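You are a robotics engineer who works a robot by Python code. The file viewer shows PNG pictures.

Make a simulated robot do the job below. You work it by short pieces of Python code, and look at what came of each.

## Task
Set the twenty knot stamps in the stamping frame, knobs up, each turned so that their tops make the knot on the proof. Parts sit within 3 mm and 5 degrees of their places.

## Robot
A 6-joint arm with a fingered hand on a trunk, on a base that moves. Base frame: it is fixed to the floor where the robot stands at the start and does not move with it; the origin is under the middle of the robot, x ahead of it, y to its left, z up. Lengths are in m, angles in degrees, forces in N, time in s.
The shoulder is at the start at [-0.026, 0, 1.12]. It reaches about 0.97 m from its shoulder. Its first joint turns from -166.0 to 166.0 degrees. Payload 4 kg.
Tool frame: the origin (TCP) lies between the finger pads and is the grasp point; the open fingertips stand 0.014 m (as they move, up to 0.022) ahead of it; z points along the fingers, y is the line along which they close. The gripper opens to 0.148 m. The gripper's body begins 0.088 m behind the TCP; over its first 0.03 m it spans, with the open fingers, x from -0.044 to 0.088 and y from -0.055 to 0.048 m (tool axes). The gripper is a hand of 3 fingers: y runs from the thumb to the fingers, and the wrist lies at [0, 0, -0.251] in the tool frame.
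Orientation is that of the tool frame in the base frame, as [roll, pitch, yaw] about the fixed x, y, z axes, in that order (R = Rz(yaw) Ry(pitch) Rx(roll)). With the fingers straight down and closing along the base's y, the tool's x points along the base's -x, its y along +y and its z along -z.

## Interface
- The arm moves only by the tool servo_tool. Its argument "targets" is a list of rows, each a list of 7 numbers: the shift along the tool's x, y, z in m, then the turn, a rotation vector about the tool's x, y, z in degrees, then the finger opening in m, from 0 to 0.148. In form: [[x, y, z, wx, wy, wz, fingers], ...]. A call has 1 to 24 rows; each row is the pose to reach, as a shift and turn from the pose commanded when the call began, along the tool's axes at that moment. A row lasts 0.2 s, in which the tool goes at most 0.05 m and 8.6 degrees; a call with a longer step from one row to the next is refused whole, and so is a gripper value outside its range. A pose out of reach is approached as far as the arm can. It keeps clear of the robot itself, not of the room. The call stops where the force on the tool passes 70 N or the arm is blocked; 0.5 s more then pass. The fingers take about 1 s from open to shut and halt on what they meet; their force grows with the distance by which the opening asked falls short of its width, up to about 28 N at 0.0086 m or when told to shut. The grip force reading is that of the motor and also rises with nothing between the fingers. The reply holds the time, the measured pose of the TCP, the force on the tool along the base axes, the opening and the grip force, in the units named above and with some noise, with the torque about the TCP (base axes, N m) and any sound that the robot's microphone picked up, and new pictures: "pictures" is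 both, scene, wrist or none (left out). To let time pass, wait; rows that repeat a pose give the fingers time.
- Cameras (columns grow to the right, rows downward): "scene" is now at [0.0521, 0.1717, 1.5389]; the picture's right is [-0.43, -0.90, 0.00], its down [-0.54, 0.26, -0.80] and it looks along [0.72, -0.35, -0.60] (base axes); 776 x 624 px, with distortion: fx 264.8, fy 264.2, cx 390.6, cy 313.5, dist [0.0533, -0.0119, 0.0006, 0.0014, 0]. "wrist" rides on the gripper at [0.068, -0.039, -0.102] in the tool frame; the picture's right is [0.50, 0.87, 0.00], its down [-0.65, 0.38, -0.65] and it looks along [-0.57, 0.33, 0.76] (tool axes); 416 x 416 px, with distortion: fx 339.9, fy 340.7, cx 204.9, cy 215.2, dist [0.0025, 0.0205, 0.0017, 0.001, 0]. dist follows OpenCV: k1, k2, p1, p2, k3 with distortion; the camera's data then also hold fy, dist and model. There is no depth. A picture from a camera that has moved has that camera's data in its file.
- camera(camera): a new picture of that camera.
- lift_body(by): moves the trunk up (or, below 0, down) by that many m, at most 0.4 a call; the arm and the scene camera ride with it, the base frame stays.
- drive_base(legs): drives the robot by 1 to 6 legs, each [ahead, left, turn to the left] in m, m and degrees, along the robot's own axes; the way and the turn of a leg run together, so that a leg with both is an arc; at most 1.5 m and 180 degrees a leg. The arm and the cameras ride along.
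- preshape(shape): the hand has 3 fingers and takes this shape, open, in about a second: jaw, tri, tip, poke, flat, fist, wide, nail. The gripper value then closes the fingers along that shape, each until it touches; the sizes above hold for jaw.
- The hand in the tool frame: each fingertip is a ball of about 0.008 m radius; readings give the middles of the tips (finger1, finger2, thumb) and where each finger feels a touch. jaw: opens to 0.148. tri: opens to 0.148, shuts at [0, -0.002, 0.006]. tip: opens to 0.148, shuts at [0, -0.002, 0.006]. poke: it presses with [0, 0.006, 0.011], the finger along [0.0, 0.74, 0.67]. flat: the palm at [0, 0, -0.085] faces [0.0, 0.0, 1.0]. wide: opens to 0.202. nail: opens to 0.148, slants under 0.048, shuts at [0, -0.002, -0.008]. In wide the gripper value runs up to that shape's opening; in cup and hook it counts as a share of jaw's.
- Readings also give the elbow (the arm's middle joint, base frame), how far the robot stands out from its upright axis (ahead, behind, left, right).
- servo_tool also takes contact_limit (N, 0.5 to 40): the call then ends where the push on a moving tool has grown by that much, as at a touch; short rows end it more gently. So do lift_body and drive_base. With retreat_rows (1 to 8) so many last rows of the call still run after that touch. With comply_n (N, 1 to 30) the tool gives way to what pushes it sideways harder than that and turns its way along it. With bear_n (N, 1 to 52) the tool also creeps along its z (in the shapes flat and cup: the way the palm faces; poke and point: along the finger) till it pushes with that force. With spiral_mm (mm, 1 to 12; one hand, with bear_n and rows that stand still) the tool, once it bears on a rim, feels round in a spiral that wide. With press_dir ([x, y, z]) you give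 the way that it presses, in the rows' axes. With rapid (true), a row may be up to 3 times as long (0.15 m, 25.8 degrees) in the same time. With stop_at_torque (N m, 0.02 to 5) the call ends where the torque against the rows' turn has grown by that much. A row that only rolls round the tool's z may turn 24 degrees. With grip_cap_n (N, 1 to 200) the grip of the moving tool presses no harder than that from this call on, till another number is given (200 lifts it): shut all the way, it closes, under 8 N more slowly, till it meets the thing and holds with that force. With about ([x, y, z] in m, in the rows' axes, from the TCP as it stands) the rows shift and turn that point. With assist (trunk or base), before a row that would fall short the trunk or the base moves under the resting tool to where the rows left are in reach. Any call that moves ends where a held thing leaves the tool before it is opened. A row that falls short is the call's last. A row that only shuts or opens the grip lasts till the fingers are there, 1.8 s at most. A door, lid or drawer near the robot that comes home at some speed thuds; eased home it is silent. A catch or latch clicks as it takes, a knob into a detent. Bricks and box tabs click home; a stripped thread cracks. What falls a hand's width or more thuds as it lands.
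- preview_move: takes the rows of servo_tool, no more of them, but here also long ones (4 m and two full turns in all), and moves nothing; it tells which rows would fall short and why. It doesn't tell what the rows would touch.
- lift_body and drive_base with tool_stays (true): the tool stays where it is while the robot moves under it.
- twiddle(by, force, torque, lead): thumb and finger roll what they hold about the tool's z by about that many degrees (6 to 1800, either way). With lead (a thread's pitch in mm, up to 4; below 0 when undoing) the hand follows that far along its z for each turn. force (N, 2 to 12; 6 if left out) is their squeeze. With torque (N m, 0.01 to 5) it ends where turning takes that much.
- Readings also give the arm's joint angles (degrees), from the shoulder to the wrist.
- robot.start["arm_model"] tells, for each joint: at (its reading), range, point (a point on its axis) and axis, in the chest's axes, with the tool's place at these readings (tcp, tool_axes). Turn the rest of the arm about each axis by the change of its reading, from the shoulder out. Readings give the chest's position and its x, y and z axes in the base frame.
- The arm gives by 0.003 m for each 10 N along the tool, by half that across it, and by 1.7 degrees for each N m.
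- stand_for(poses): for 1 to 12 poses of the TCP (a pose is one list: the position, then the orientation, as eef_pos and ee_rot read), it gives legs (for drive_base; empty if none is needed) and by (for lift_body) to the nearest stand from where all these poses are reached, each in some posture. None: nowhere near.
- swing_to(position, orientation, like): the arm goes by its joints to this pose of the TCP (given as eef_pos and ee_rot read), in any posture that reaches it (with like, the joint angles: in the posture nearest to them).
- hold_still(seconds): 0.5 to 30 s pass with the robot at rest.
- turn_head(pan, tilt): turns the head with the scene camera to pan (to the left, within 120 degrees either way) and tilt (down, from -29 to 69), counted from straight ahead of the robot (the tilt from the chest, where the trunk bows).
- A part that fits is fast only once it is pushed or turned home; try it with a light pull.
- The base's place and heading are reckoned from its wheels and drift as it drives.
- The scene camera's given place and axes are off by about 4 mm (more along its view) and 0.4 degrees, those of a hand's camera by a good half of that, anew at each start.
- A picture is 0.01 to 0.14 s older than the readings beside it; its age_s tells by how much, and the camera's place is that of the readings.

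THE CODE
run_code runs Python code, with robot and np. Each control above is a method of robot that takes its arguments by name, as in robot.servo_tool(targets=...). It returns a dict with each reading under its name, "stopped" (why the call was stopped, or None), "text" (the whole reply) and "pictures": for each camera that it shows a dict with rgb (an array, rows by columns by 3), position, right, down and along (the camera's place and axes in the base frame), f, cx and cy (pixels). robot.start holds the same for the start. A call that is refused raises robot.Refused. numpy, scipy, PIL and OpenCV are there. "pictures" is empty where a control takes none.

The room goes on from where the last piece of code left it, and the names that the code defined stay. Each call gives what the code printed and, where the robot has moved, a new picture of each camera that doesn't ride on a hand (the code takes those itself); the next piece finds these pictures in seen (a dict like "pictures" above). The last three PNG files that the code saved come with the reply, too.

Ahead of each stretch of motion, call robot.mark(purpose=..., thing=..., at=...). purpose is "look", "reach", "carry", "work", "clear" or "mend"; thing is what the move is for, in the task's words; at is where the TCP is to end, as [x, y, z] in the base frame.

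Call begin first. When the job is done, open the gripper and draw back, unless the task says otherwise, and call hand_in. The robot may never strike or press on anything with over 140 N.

Request:
begin()

```text
The code runs in /workdir/runs/start0.
t: 0.0
eef_pos: [0.2727, -0.3075, 1.0927]
ee_rot: [-180.0, 0.0, -180.0]
contact_force: [0.4, -0.5, 0.5]
ft_torque: [-0.01, 0.01, 0.01]
grip_width: 0.1479
gripper_force: 0.1
shape: jaw
fingertips: [[0.0709, 0.0412, 0.0055], [-0.0714, 0.041, 0.0068], [0.0005, -0.0819, 0.0066]]
joint angles: [49.3, 5.6, 0.0, 108.3, 6.9, 61.0, -142.3]
elbow: [0.0708, -0.0567, 1.4755]
trunk travel left (down, up): [-0.27, 0.047]
robot x, y, heading: [0.0004, -0.0027, -0.2]
stands out: [0.355, 0.281, 0.362, 0.398]
chest position: [-0.0563, 0.0003, 1.1239]
chest axes: [[0.9905, 0.0, -0.1376], [0.0, 1.0, 0.0], [0.1376, 0.0, 0.9905]]
head pan, tilt: [-25.8, 36.6]
at 0 s; pictures: scene
```

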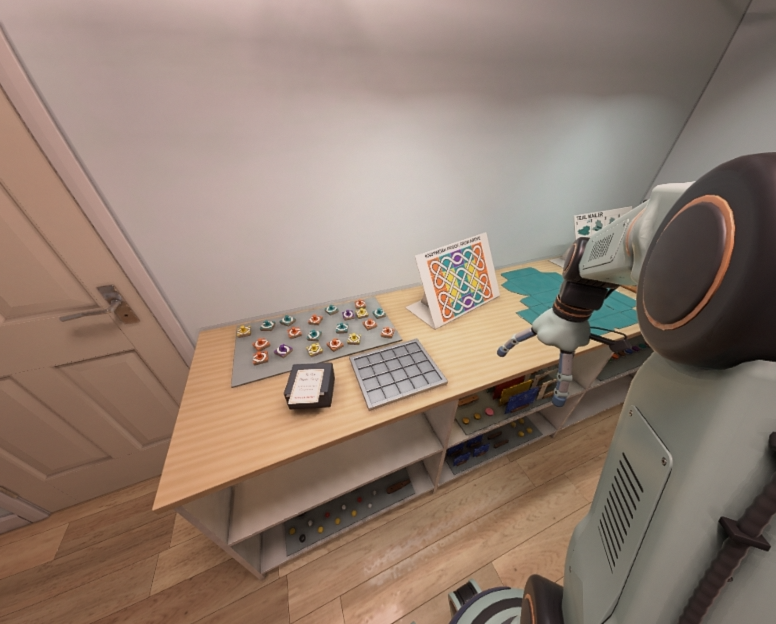

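```python
import cv2, json
from PIL import Image
s=robot.start
for k,v in s.items():
    if k=='pictures':
        for c,p in v.items():
            print(c,{a:(b if a!='rgb' else b.shape) for a,b in p.items()})
    else: print(k,v)
p=s['pictures']['scene']
im=Image.fromarray(p['rgb'])
im.crop((220,220,520,430)).resize((1500,1050),Image.LANCZOS).save('a.png')
r=robot.camera(camera='wrist')
w=r['pictures']['wrist']
print({a:(b if a!='rgb' else b.shape) for a,b in w.items()})
Image.fromarray(w['rgb']).resize((832,832),Image.LANCZOS).save('b.png')
```

```text
stopped None
text t: 0.0
eef_pos: [0.2727, -0.3075, 1.0927]
ee_rot: [-180.0, 0.0, -180.0]
contact_force: [0.4, -0.5, 0.5]
ft_torque: [-0.01, 0.01, 0.01]
grip_width: 0.1479
gripper_force: 0.1
shape: jaw
fingertips: [[0.0709, 0.0412, 0.0055], [-0.0714, 0.041, 0.0068], [0.0005, -0.0819, 0.0066]]
joint angles: [49.3, 5.6, 0.0, 108.3, 6.9, 61.0, -142.3]
elbow: [0.0708, -0.0567, 1.4755]
trunk travel left (down, up): [-0.27, 0.047]
robot x, y, heading: [0.0004, -0.0027, -0.2]
stands out: [0.355, 0.281, 0.362, 0.398]
chest position: [-0.0563, 0.0003, 1.1239]
chest axes: [[0.9905, 0.0, -0.1376], [0.0, 1.0, 0.0], [0.1376, 0.0, 0.9905]]
head pan, tilt: [-25.8, 36.6]
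t 0.0
eef_pos [0.2727, -0.3075, 1.0927]
ee_rot [-180.0, 0.0, -180.0]
contact_force [0.4, -0.5, 0.5]
ft_torque [-0.01, 0.01, 0.01]
grip_width 0.1479
gripper_force 0.1
shape jaw
fingertips [[0.0709, 0.0412, 0.0055], [-0.0714, 0.041, 0.0068], [0.0005, -0.0819, 0.0066]]
joint angles [49.3, 5.6, 0.0, 108.3, 6.9, 61.0, -142.3]
elbow [0.0708, -0.0567, 1.4755]
trunk travel left (down, up) [-0.27, 0.047]
robot x, y, heading [0.0004, -0.0027, -0.2]
stands out [0.355, 0.281, 0.362, 0.398]
chest position [-0.0563, 0.0003, 1.1239]
chest axes [[0.9905, 0.0, -0.1376], [0.0, 1.0, 0.0], [0.1376, 0.0, 0.9905]]
head pan, tilt [-25.8, 36.6]
scene {'position': array([0.0521, 0.1717, 1.5389]), 'right': array([-0.4346, -0.9006,  0.    ]), 'down': array([-0.5372,  0.2593, -0.8026]), 'along': array([ 0.7228, -0.3488, -0.5965]), 'f': 264.8, 'cx': 390.6, 'cy': 313.5, 'fy': 264.2, 'dist': array([ 0.0533, -0.0119,  0.0006,  0.0014,  0.    ]), 'model': 'radial', 'age_s': 0.022, 'rgb': (624, 776, 3)}
wrist {'position': array([ 0.2037, -0.347 ,  1.1961]), 'right': array([-5.003e-01,  8.659e-01, -7.000e-04]), 'down': array([0.6551, 0.3791, 0.6536]), 'along': array([ 0.5663,  0.3265, -0.7568]), 'f': 339.9, 'cx': 204.9, 'cy': 215.2, 'fy': 340.7, 'dist': array([0.0025, 0.0205, 0.0017, 0.001 , 0.    ]), 'model': 'radial', 'age_s': 0.024, 'rgb': (416, 416, 3)}
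arm_model {'at': [49.27, 5.64, 0.0, 108.35, 6.87, 60.99, -142.35], 'range': [[-164.0, 164.0], [-84.0, 118.0], [0.0, 0.0], [2.0, 147.0], [-164.0, 164.0], [-115.0, 115.0], [-172.0, 172.0]], 'point': [[0.03, 0.0, -0.1675], [0.03, 0.0, 0.0], [0.0372, -0.0084, 0.1118], [0.0787, -0.0565, 0.3689], [0.1547, -0.1448, 0.3586], [0.2948, -0.3075, 0.2631], [0.3045, -0.3075, 0.1938]], 'axis': [[0.0, 0.0, -1.0], [0.7578, 0.6525, 0.0], [0.0, 0.0, 0.0], [0.7578, 0.6525, 0.0], [0.5962, -0.6923, -0.4065], [0.7841, 0.611, 0.1093], [0.1381, -0.0001, -0.9904]], 'slides': [False, False, False, False, False, False, False], 'tcp': [0.3294, -0.3075, 0.0148], 'tool_axes': [[-0.9904, -0.0001, -0.1381], [-0.0001, 1.0, -0.0001], [0.1381, -0.0001, -0.9904]]}
{'position': array([ 0.2037, -0.347 ,  1.1961]), 'right': array([-5.003e-01,  8.659e-01, -7.000e-04]), 'down': array([0.6551, 0.3791, 0.6536]), 'along': array([ 0.5663,  0.3265, -0.7568]), 'f': 339.9, 'cx': 204.9, 'cy': 215.2, 'fy': 340.7, 'dist': array([0.0025, 0.0205, 0.0017, 0.001 , 0.    ]), 'model': 'radial', 'age_s': 0.024, 'rgb': (416, 416, 3)}
at 0 s; pictures: a.png, b.png
```

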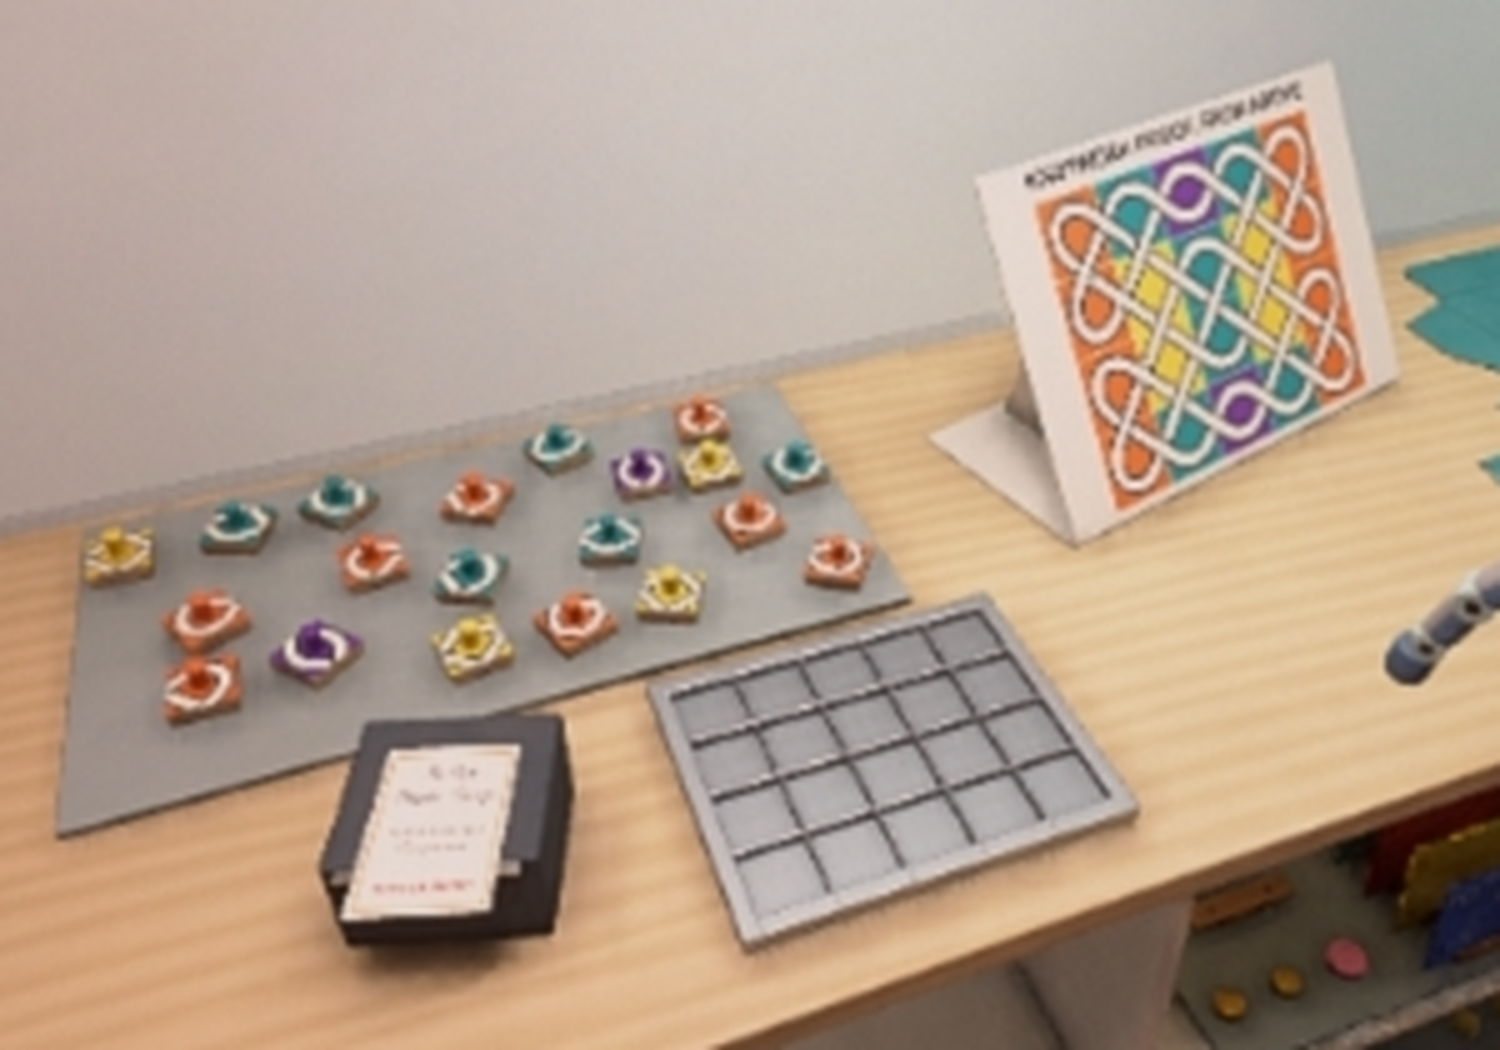

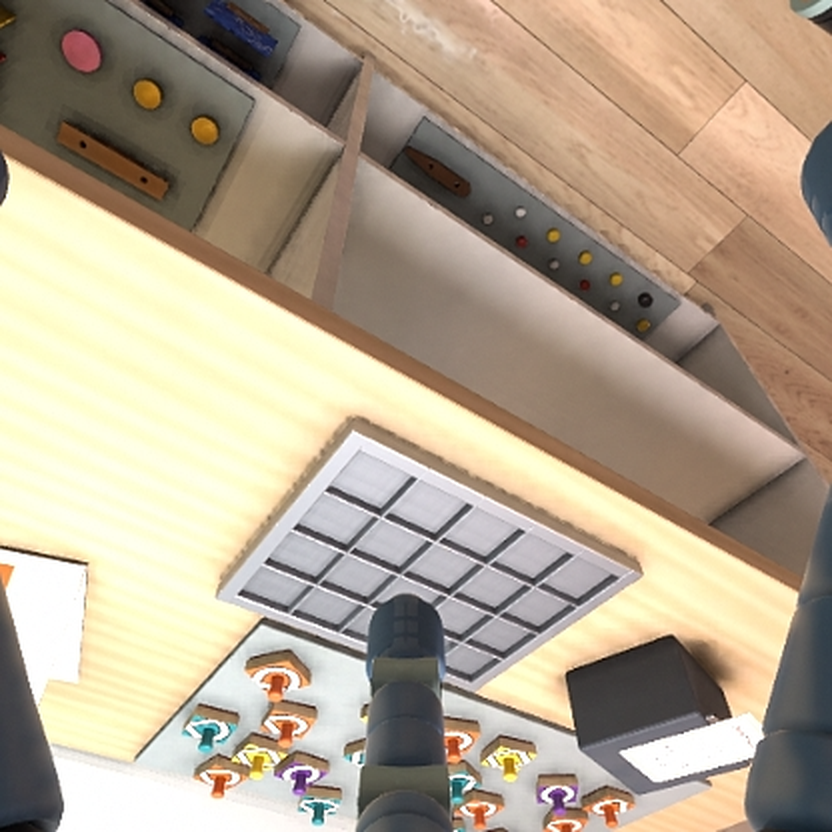

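```python
from scipy.spatial.transform import Rotation as Rot
def Kof(p): return np.array([[p['f'],0,p['cx']],[0,p['fy'],p['cy']],[0,0,1.]])
def Rof(p):
    M=np.array([p['right'],p['down'],p['along']],float).T
    U,_,Vt=np.linalg.svd(M); return U@Vt
def rays(p,uv):
    uv=np.array(uv,float).reshape(-1,1,2)
    n=cv2.undistortPointsIter(uv,Kof(p),np.array(p['dist'],float),None,None,(3,50,1e-9)).reshape(-1,2)
    d=np.c_[n,np.ones(len(n))]@Rof(p).T
    return d/np.linalg.norm(d,axis=1)[:,None]
def onz(p,uv,z):
    d=rays(p,uv); o=np.array(p['position'])
    return o+d*((z-o[2])/d[:,2])[:,None]
def proj(p,X):
    X=np.array(X,float).reshape(-1,3)
    c=(X-np.array(p['position']))@Rof(p)
    x=c[:,0]/c[:,2]; y=c[:,1]/c[:,2]
    k1,k2,p1,p2,k3=p['dist']; r2=x*x+y*y
    f=1+k1*r2+k2*r2*r2+k3*r2**3
    xd=x*f+2*p1*x*y+p2*(r2+2*x*x); yd=y*f+p1*(r2+2*y*y)+2*p2*x*y
    return np.c_[p['f']*xd+p['cx'],p['fy']*yd+p['cy']]
def tri(obs):
    A=np.zeros((3,3));b=np.zeros(3)
    for p,uv in obs:
        d=rays(p,[uv])[0];M=np.eye(3)-np.outer(d,d);A+=M;b+=M@np.array(p['position'])
    X=np.linalg.solve(A,b)
    return X,[np.round(proj(p,X)[0]-uv,1) for p,uv in obs]
def ortho(p,x0,x1,y0,y1,z,res=0.0005,rgb=None):
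    # picture: up=+x, left=+y
    xs=np.arange(x1,x0,-res);ys=np.arange(y1,y0,-res)
    X,Y=np.meshgrid(xs,ys,indexing='ij')
    uv=proj(p,np.c_[X.ravel(),Y.ravel(),np.full(X.size,z)]).reshape(*X.shape,2).astype(np.float32)
    return cv2.remap(p['rgb'] if rgb is None else rgb,uv[...,0],uv[...,1],cv2.INTER_CUBIC)
np.set_printoptions(precision=4,suppress=True,linewidth=160)
S0=p;W0=w
sc=[(650,685),(985,595),(1137,808),(748,945)]
wc=[(473,690),(218,595),(355,418),(640,572)]
for a,b in zip(sc,wc):
    print(tri([(S0,(np.array(a)+.5)/5-.5+220),(W0,(np.array(b)+.5)/2-.5)]))
```

```text
(array([0.7089, 0.015 , 0.8604]), [array([-0. , -0.3]), array([ 0.3, -0.4])])
(array([ 0.6934, -0.2486,  0.8552]), [array([ 0. , -0.3]), array([ 0.5, -0.7])])
(array([ 0.4748, -0.2347,  0.8493]), [array([0.2, 0.8]), array([-1. ,  1.6])])
(array([0.4901, 0.0297, 0.8587]), [array([-0.1, -0.7]), array([ 0.6, -1. ])])
at 0 s; pictures: none, as the robot has not moved
```

```python
def avgpic(cam,n=6):
    ps=[robot.camera(camera=cam)['pictures'][cam] for i in range(n)]
    q=dict(ps[-1]); q['rgb']=np.mean([x['rgb'].astype(float) for x in ps],axis=0).round().astype(np.uint8)
    for k in ['position','right','down','along']: q[k]=np.mean([x[k] for x in ps],axis=0)
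    return q
S0=avgpic('scene',8)
print(S0['position'],S0['along'])
Image.fromarray(ortho(S0,0.35,1.1,-0.65,0.45,0.855,0.0007)).save('a.png')
Image.fromarray(S0['rgb']).crop((405,222,515,332)).resize((1100,1100),Image.LANCZOS).save('b.png')
print(robot.stand_for(poses=[[0.5,-0.22,0.88,180,0,180],[0.98,0.3,0.88,180,0,180],[0.95,-0.2,0.88,180,0,180],[0.5,0.02,0.95,180,0,180]]))
```

```text
[0.0521 0.1717 1.5389] [ 0.7228 -0.3488 -0.5965]
{'stopped': None, 'text': 'legs: None\nby: None', 'legs': None, 'by': None, 'pictures': {}}
at 0 s; pictures: scene, a.png, b.png
```

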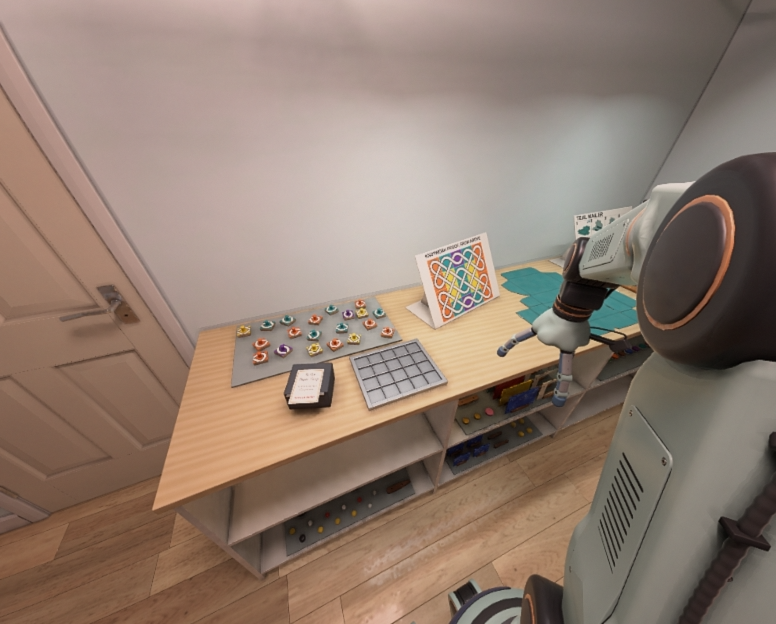

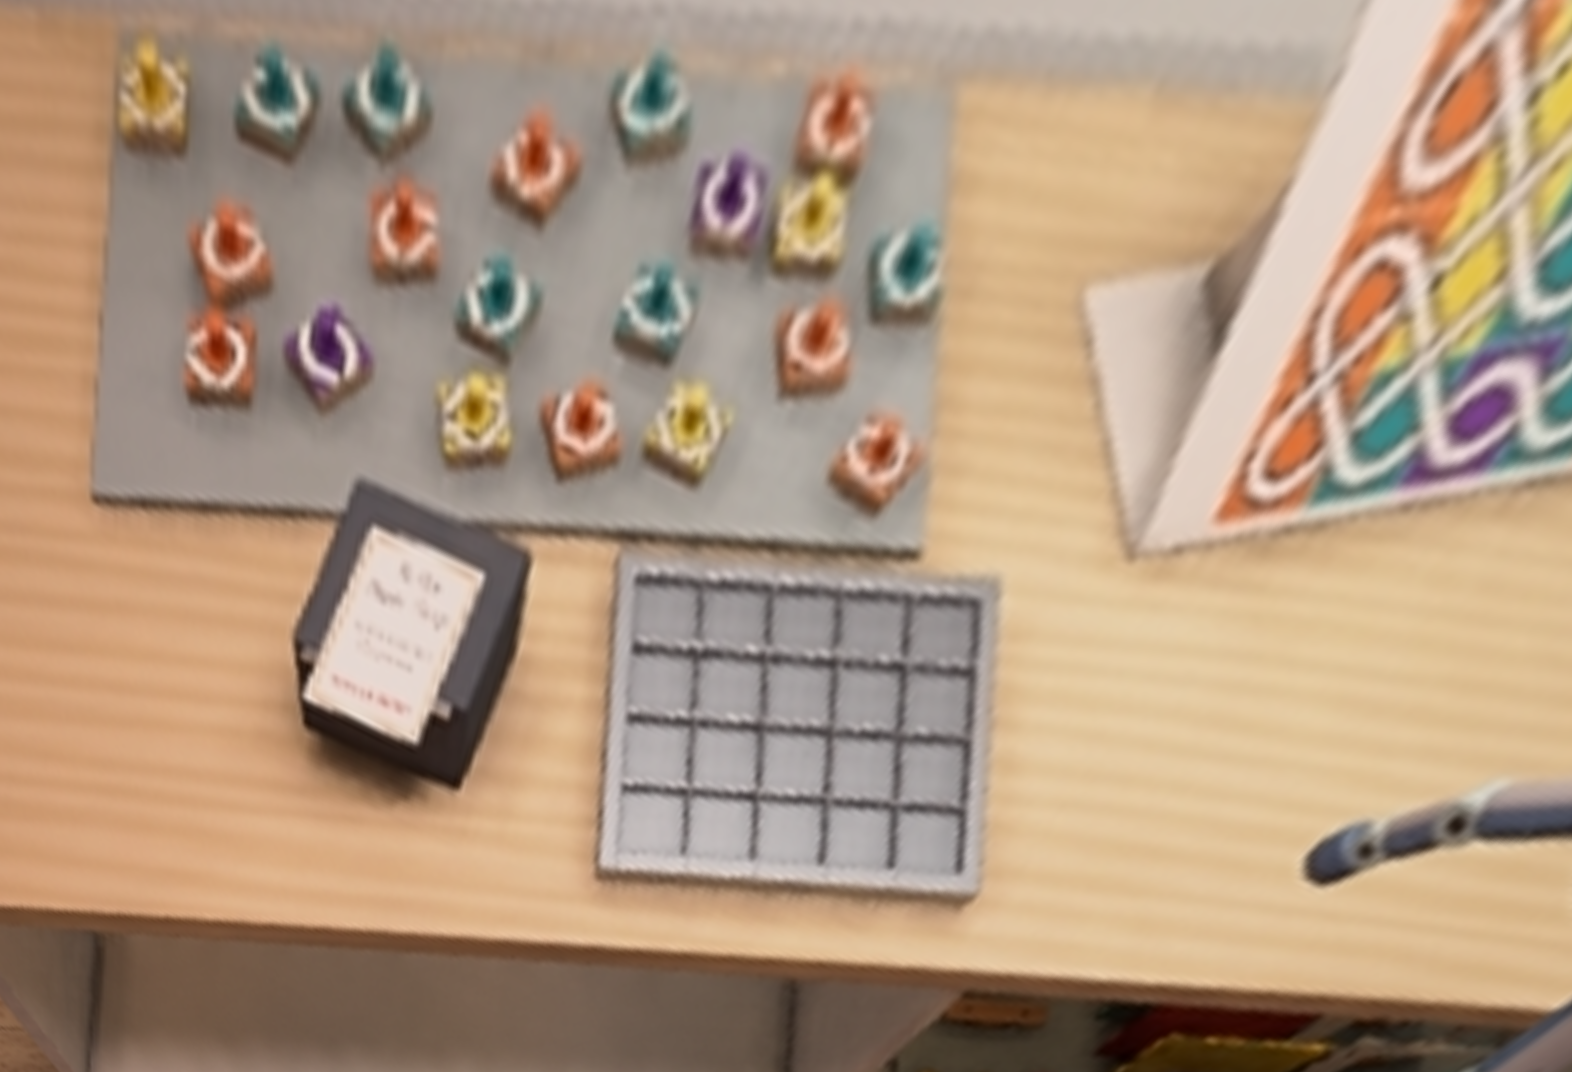

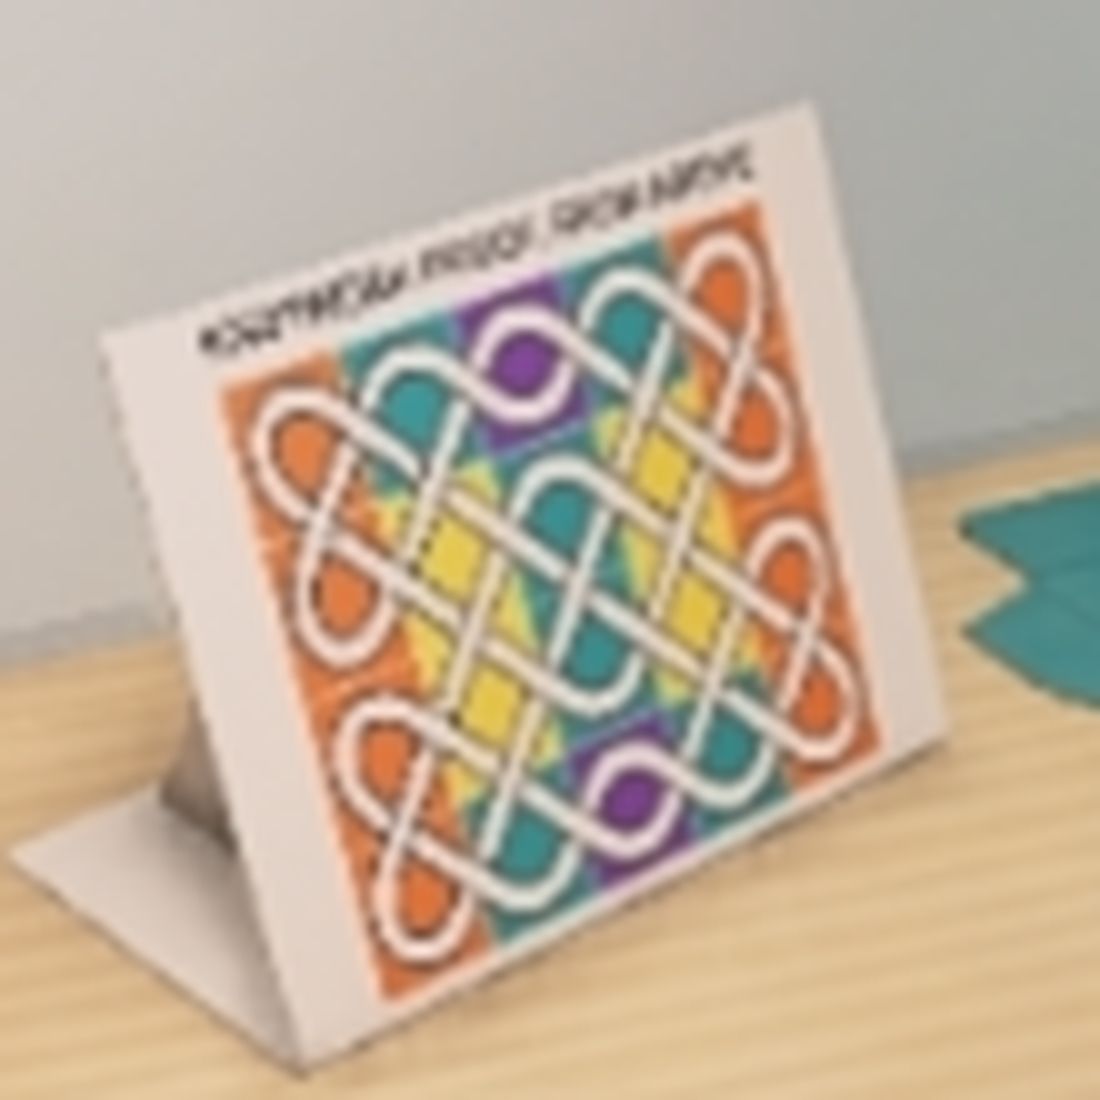

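```python
src=np.array([(220,385),(760,198),(882,750),(385,1003)],float)
src=((src+.5)/10-.5+np.array([405,222])).astype(np.float32)
H=cv2.getPerspectiveTransform(src,np.float32([(50,50),(1050,50),(1050,850),(50,850)]))
Image.fromarray(cv2.warpPerspective(S0['rgb'],H,(1100,900),flags=cv2.INTER_LANCZOS4)).save('a.png')
for P in [[0.5,-0.22],[0.5,0.02],[0.77,-0.16],[0.8,0.0],[0.85,0.29],[0.9,-0.18],[1.0,-0.13],[1.02,0.0],[1.02,0.18],[1.02,0.34]]:
    for pit in [0,-20,-35]:
        R=Rot.from_euler('y',pit,degrees=True)*Rot.from_euler('xyz',[180,0,180],degrees=True)
        r=robot.stand_for(poses=[P+[0.885]+list(R.as_euler('xyz',degrees=True))])
        print(P,pit,R.as_matrix()[:,2],r['legs'],r['by'])
```

```text
[0.5, -0.22] 0 [ 0.  0. -1.] [] 0.0
[0.5, -0.22] -20 [ 0.342   0.     -0.9397] [] 0.0
[0.5, -0.22] -35 [ 0.5736  0.     -0.8192] [] 0.0
[0.5, 0.02] 0 [ 0.  0. -1.] [] 0.0
[0.5, 0.02] -20 [ 0.342   0.     -0.9397] [] 0.0
[0.5, 0.02] -35 [ 0.5736  0.     -0.8192] [] 0.0
[0.77, -0.16] 0 [ 0.  0. -1.] [[0.15, -0.15, 0.0]] 0.0
[0.77, -0.16] -20 [ 0.342   0.     -0.9397] [[0.15, -0.075, 0.0]] 0.0
[0.77, -0.16] -35 [ 0.5736  0.     -0.8192] [[0.075, -0.075, 0.0]] 0.0
[0.8, 0.0] 0 [ 0.  0. -1.] [[0.15, 0.0, 0.0]] 0.0
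[0.8, 0.0] -20 [ 0.342   0.     -0.9397] [[0.15, 0.0, 0.0]] 0.0
[0.8, 0.0] -35 [ 0.5736  0.     -0.8192] [[0.15, 0.0, 0.0]] 0.0
[0.85, 0.29] 0 [ 0.  0. -1.] [[0.675, 0.825, 0.0]] 0.0
[0.85, 0.29] -20 [ 0.342   0.     -0.9397] [[0.15, 0.225, 0.0]] 0.0
[0.85, 0.29] -35 [ 0.5736  0.     -0.8192] [[0.15, 0.225, 0.0]] 0.0
[0.9, -0.18] 0 [ 0.  0. -1.] None None
[0.9, -0.18] -20 [ 0.342   0.     -0.9397] [[0.15, -0.15, 0.0], [0.0, 0.0, 30.0]] 0.0
[0.9, -0.18] -35 [ 0.5736  0.     -0.8192] [[0.15, -0.15, 0.0]] 0.0
[1.0, -0.13] 0 [ 0.  0. -1.] None None
[1.0, -0.13] -20 [ 0.342   0.     -0.9397] None None
[1.0, -0.13] -35 [ 0.5736  0.     -0.8192] None None
[1.02, 0.0] 0 [ 0.  0. -1.] None None
[1.02, 0.0] -20 [ 0.342   0.     -0.9397] None None
[1.02, 0.0] -35 [ 0.5736  0.     -0.8192] None None
[1.02, 0.18] 0 [ 0.  0. -1.] [[0.825, 0.825, 0.0]] 0.0
[1.02, 0.18] -20 [ 0.342   0.     -0.9397] [[0.825, 0.825, 0.0]] 0.0
[1.02, 0.18] -35 [ 0.5736  0.     -0.8192] [[0.825, 0.825, 0.0]] 0.0
[1.02, 0.34] 0 [ 0.  0. -1.] [[0.75, 0.825, 0.0]] 0.0
[1.02, 0.34] -20 [ 0.342   0.     -0.9397] [[0.675, 0.825, 0.0]] 0.0
[1.02, 0.34] -35 [ 0.5736  0.     -0.8192] [[0.6, 0.825, 0.0]] 0.0
at 0 s; pictures: scene, a.png
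```

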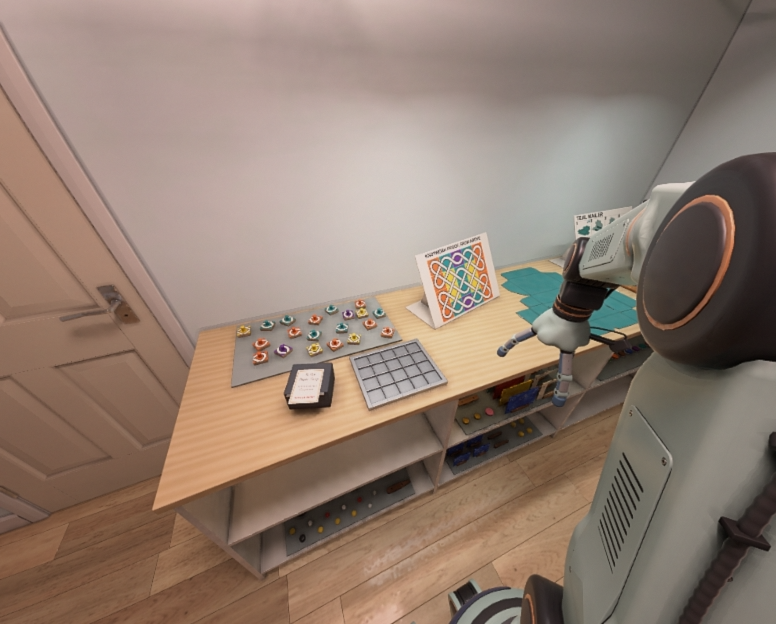

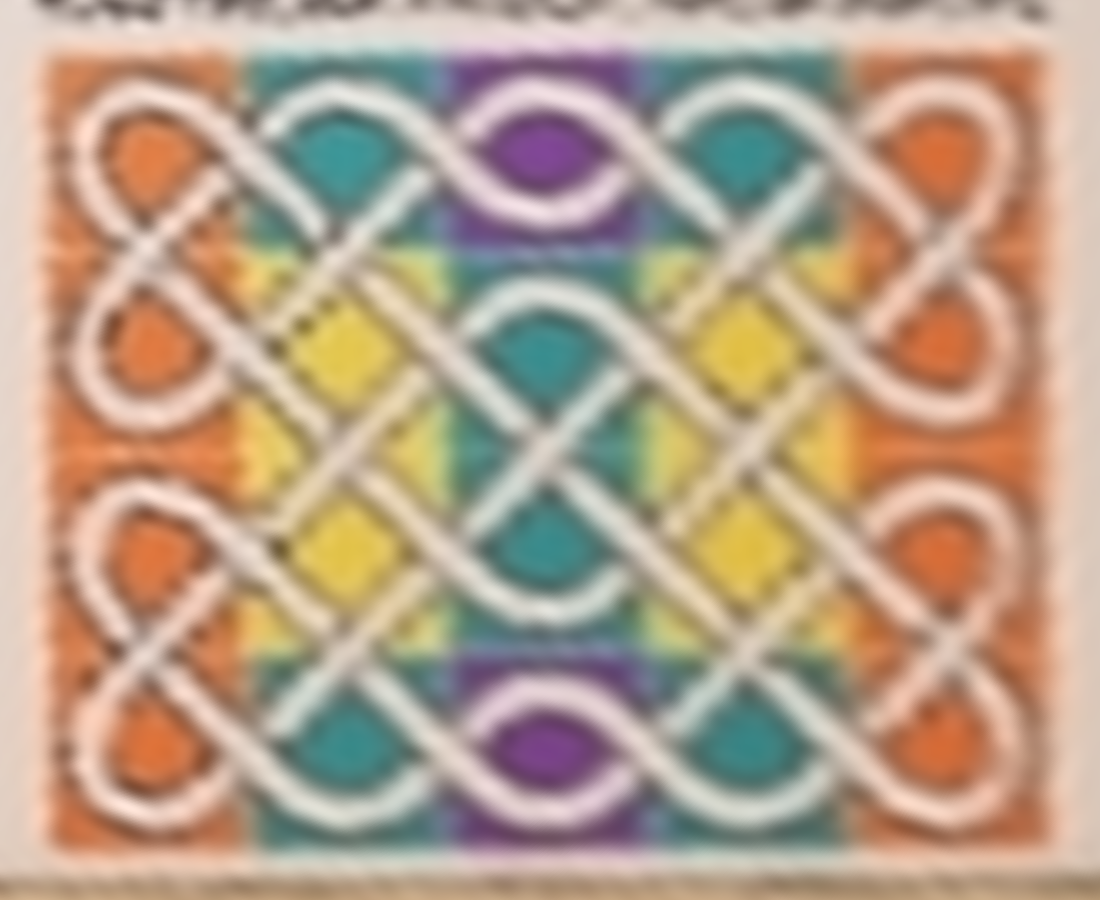

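```python
def Rm(e): return Rot.from_euler('xyz',e,degrees=True).as_matrix()
RD=np.diag([-1.,1,-1])
def Rz(a): return Rot.from_euler('z',a,degrees=True).as_matrix()
def Ry(a): return Rot.from_euler('y',a,degrees=True).as_matrix()
def Rx(a): return Rot.from_euler('x',a,degrees=True).as_matrix()
def rowfor(p0,R0,p,R,g):
    return list(R0.T@(np.array(p)-p0))+list(Rot.from_matrix(R0.T@R).as_rotvec(degrees=True))+[g]
p0=np.array(s['eef_pos']);R0=Rm(s['ee_rot'])
for x in [0.66,0.69,0.72,0.75,0.8,0.85,0.9]:
    r=robot.preview_move(targets=[rowfor(p0,R0,[x,0,0.885],RD,0.1)])
    print(x,r['text'])
print(onz(S0,[(465,595),(470,585),(448,595),(500,600),(520,592)],0.0), onz(S0,[(465,595),(470,585),(448,595),(500,600),(520,592)],0.25))
print('table corners',onz(S0,[(153,510),(199,330),(560,362)],0.845))
print('floor',onz(S0,[(262,578),(436,489),(553,437)],0.0))
Image.fromarray(S0['rgb']).crop((400,500,640,624)).resize((1440,744),Image.LANCZOS).save('a.png')
```

```text
0.66 every row is in reach
fingertips at the last pose, as now bent (base frame): [[0.589, 0.041, 0.88], [0.731, 0.041, 0.88], [0.66, -0.082, 0.88]]
0.69 every row is in reach
fingertips at the last pose, as now bent (base frame): [[0.619, 0.041, 0.88], [0.761, 0.041, 0.88], [0.69, -0.082, 0.88]]
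0.72 would fall short: row 1 (row 1: the arm is stretched; short by 0.029 m and 0.0 degrees; no clear posture reaches the last pose from here; it does with the base 0.1 m ahead and 0.0 to the left; it does with the tool turned by [21.0, -21.0, 0.0] degrees about the base axes; with assist the robot looks for a place from which the rows are in reach)
fingertips at the last pose, as now bent (base frame): [[0.649, 0.041, 0.88], [0.791, 0.041, 0.88], [0.72, -0.082, 0.88]]
0.75 would fall short: row 1 (row 1: the arm is stretched; short by 0.068 m and 0.0 degrees; no clear posture reaches the last pose from here; it does with the base 0.2 m ahead and 0.0 to the left; it does with the tool turned by [0.0, -30.0, 0.0] degrees about the base axes; with assist the robot looks for a place from which the rows are in reach)
fingertips at the last pose, as now bent (base frame): [[0.679, 0.041, 0.88], [0.821, 0.041, 0.88], [0.75, -0.082, 0.88]]
0.8 would fall short: row 1 (row 1: the arm is stretched; short by 0.131 m and 0.0 degrees; no clear posture reaches the last pose from here; it does with the base 0.2 m ahead and 0.0 to the left; with assist the robot looks for a place from which the rows are in reach)
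fingertips at the last pose, as now bent (base frame): [[0.729, 0.041, 0.88], [0.871, 0.041, 0.88], [0.8, -0.082, 0.88]]
0.85 would fall short: row 1 (row 1: the arm is stretched; short by 0.191 m and 0.0 degrees; no clear posture reaches the last pose from here; it does with the base 0.3 m ahead and 0.0 to the left; with assist the robot looks for a place from which the rows are in reach)
fingertips at the last pose, as now bent (base frame): [[0.779, 0.041, 0.88], [0.921, 0.041, 0.88], [0.85, -0.082, 0.88]]
0.9 would fall short: row 1 (row 1: the arm is stretched; short by 0.25 m and 0.0 degrees; no clear posture reaches the last pose from here; it does with the base 0.3 m ahead and 0.0 to the left; with assist the robot looks for a place from which the rows are in reach)
fingertips at the last pose, as now bent (base frame): [[0.829, 0.041, 0.88], [0.971, 0.041, 0.88], [0.9, -0.082, 0.88]]
[[ 0.1175 -0.1827  0.    ]
 [ 0.1305 -0.2183  0.    ]
 [ 0.1459 -0.1223  0.    ]
 [ 0.0498 -0.2971  0.    ]
 [ 0.0326 -0.3842  0.    ]] [[ 0.1069 -0.1251  0.25  ]
 [ 0.1178 -0.155   0.25  ]
 [ 0.1307 -0.0746  0.25  ]
 [ 0.0501 -0.2209  0.25  ]
 [ 0.0357 -0.2939  0.25  ]]
table corners [[ 0.4773  0.5341  0.845 ]
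 [ 1.1254  0.4999  0.845 ]
 [ 0.3846 -0.6392  0.845 ]]
floor [[ 0.5157  0.5317  0.    ]
 [ 0.4672 -0.284   0.    ]
 [ 0.4043 -1.0572  0.    ]]
at 0 s; pictures: scene, a.png
```

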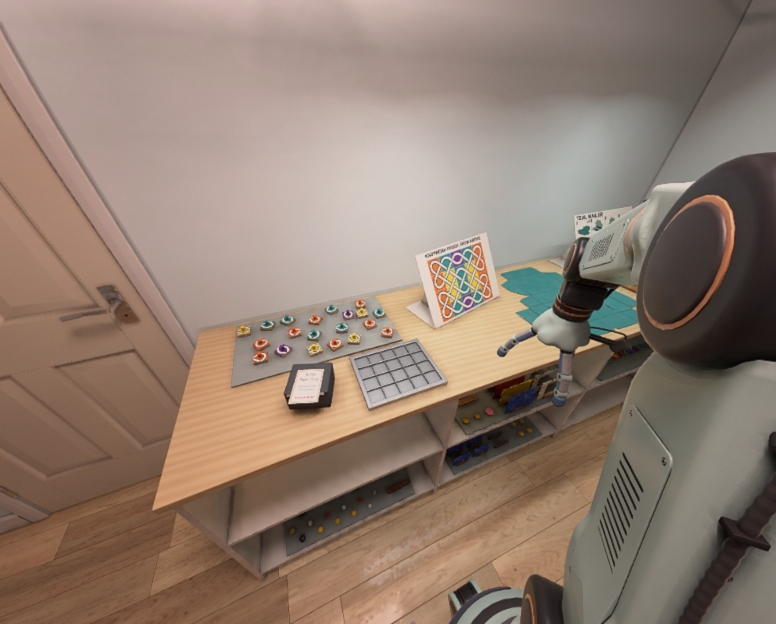

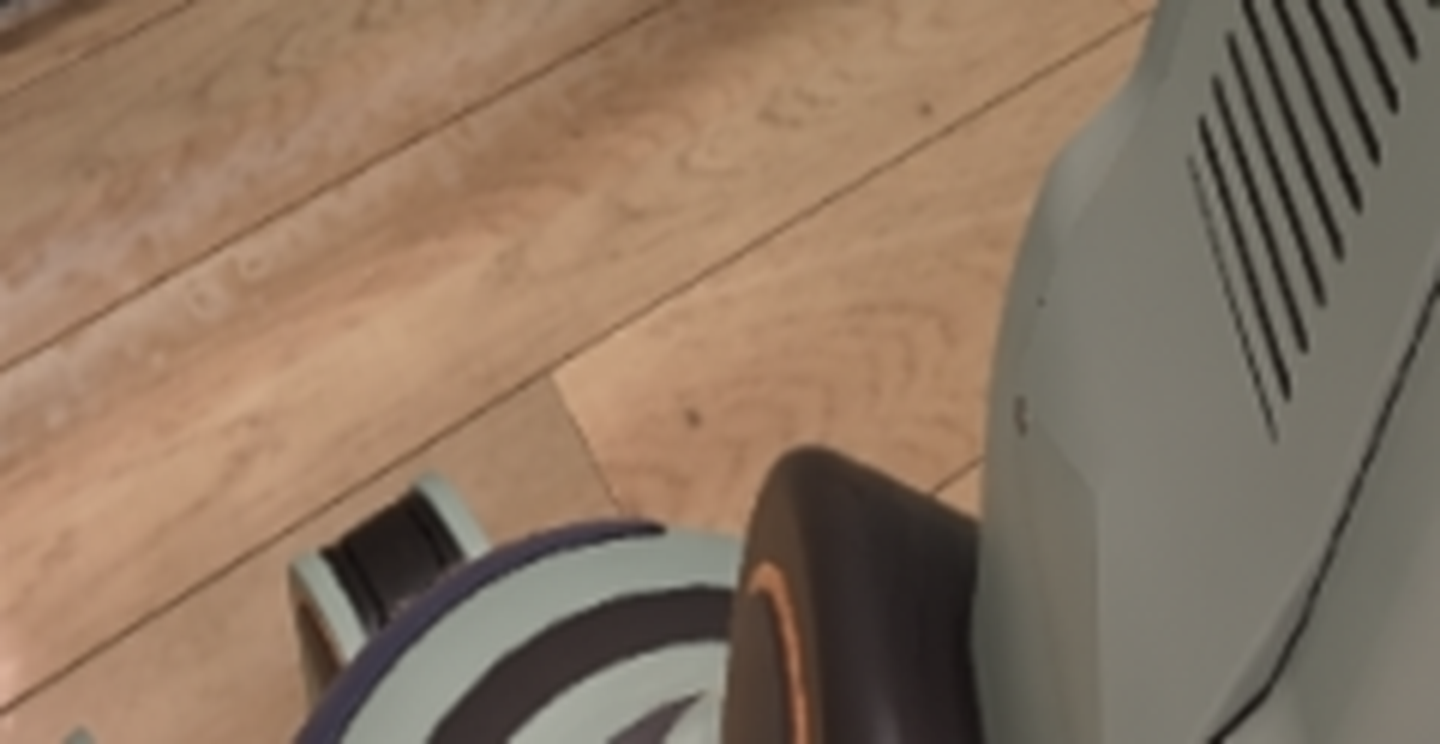

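```python
robot.mark(purpose="look",thing="room between the base and the table",at=s['eef_pos'])
r=robot.turn_head(pan=0,tilt=55)
print(r['text'])
S1=avgpic('scene',6)
print({k:v for k,v in S1.items() if k!='rgb'})
Image.fromarray(S1['rgb']).resize((1552,1248),Image.LANCZOS).save('a.png')
```

```text
t: 1.3
eef_pos: [0.2727, -0.3076, 1.0927]
ee_rot: [-180.0, 0.0, -180.0]
contact_force: [-0.3, 0.4, 0.5]
ft_torque: [0.01, 0.01, 0.0]
grip_width: 0.1479
gripper_force: 0.0
shape: jaw
fingertips: [[0.0709, 0.0412, 0.0055], [-0.0714, 0.041, 0.0068], [0.0005, -0.0819, 0.0066]]
joint angles: [49.3, 5.6, 0.0, 108.3, 6.9, 61.0, -142.3]
elbow: [0.0708, -0.0567, 1.4755]
trunk travel left (down, up): [-0.27, 0.047]
robot x, y, heading: [0.0004, -0.0027, -0.2]
stands out: [0.355, 0.281, 0.335, 0.398]
chest position: [-0.0563, 0.0003, 1.1239]
chest axes: [[0.9905, 0.0, -0.1376], [0.0, 1.0, 0.0], [0.1376, 0.0, 0.9905]]
head pan, tilt: [0.0, 55.0]
{'position': array([0.0455, 0.2101, 1.5129]), 'right': array([ 0.0005, -1.    ,  0.    ]), 'down': array([-0.819 , -0.0004, -0.5738]), 'along': array([ 0.5738,  0.0003, -0.819 ]), 'f': 264.8, 'cx': 390.6, 'cy': 313.5, 'fy': 264.2, 'dist': array([ 0.0533, -0.0119,  0.0006,  0.0014,  0.    ]), 'model': 'radial', 'age_s': 0.021}
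at 1 s; pictures: scene, a.png
```

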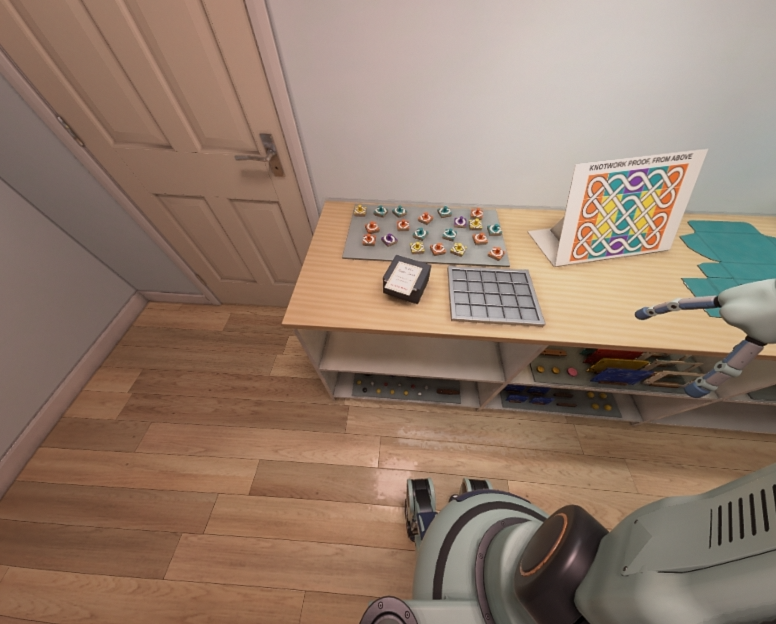

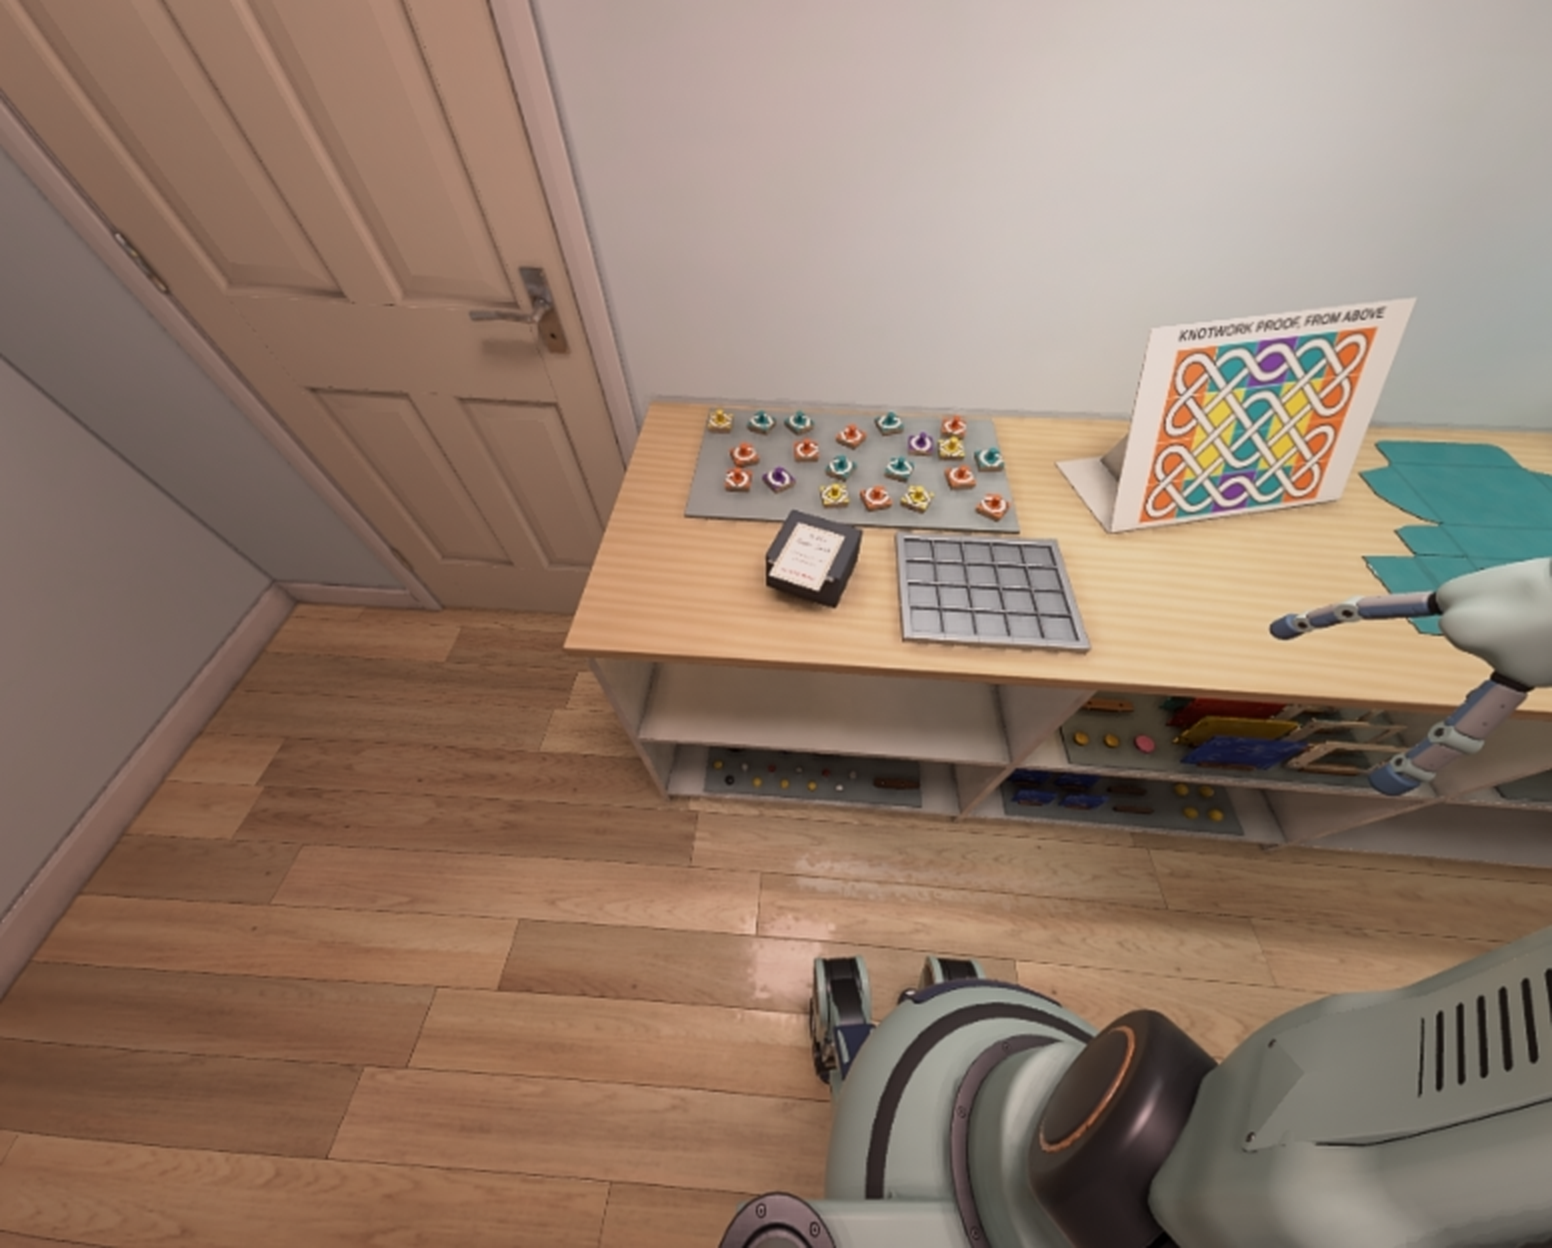

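```python
W0=avgpic('wrist',4)
Image.fromarray(W0['rgb']).crop((60,295,330,416)).resize((1620,726),Image.LANCZOS).save('a.png')
Image.fromarray(S1['rgb']).crop((335,190,555,335)).resize((1540,1015),Image.LANCZOS).save('b.png')
for z in [0.95,0.85,0.75]:
  for x in [0.2,0.16,0.13,0.10,0.07]:
    R=Ry(50)@RD
    r=robot.preview_move(targets=[rowfor(p0,R0,[0.35,0,z],R,0.0),rowfor(p0,R0,[x,0,z],R,0.0)])
    print(z,x,R[:,2],r['text'].split('\n')[0][:230])
```

```text
0.95 0.2 [-0.766   0.     -0.6428] every row is in reach
0.95 0.16 [-0.766   0.     -0.6428] every row is in reach
0.95 0.13 [-0.766   0.     -0.6428] every row is in reach
0.95 0.1 [-0.766   0.     -0.6428] every row is in reach
0.95 0.07 [-0.766   0.     -0.6428] would fall short: row 2 (row 2: the arm would meet the robot's body; short by 0.015 m and 0.0 degrees; the last pose is in reach with the trunk moved by -0.05 m; with assist the robot looks for a place from which the rows are in r
0.85 0.2 [-0.766   0.     -0.6428] every row is in reach
0.85 0.16 [-0.766   0.     -0.6428] every row is in reach
0.85 0.13 [-0.766   0.     -0.6428] every row is in reach
0.85 0.1 [-0.766   0.     -0.6428] every row is in reach
0.85 0.07 [-0.766   0.     -0.6428] would fall short: row 2 (row 2: the arm would meet the robot's body; short by 0.028 m and 0.0 degrees; the last pose is in reach with the trunk moved by -0.05 m; with assist the robot looks for a place from which the rows are in r
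0.75 0.2 [-0.766   0.     -0.6428] every row is in reach
0.75 0.16 [-0.766   0.     -0.6428] every row is in reach
0.75 0.13 [-0.766   0.     -0.6428] every row is in reach
0.75 0.1 [-0.766   0.     -0.6428] would fall short: row 2 (row 2: the arm would meet the robot's body; short by 0.031 m and 0.0 degrees; the last pose is in reach with the trunk moved by -0.1 m; with assist the robot looks for a place from which the rows are in re
0.75 0.07 [-0.766   0.     -0.6428] would fall short: row 2 (row 2: the arm would meet the robot's body; short by 0.062 m and 0.0 degrees; the last pose is in reach with the trunk moved by -0.15 m; with assist the robot looks for a place from which the rows are in r
at 1 s; pictures: scene, a.png, b.png
```

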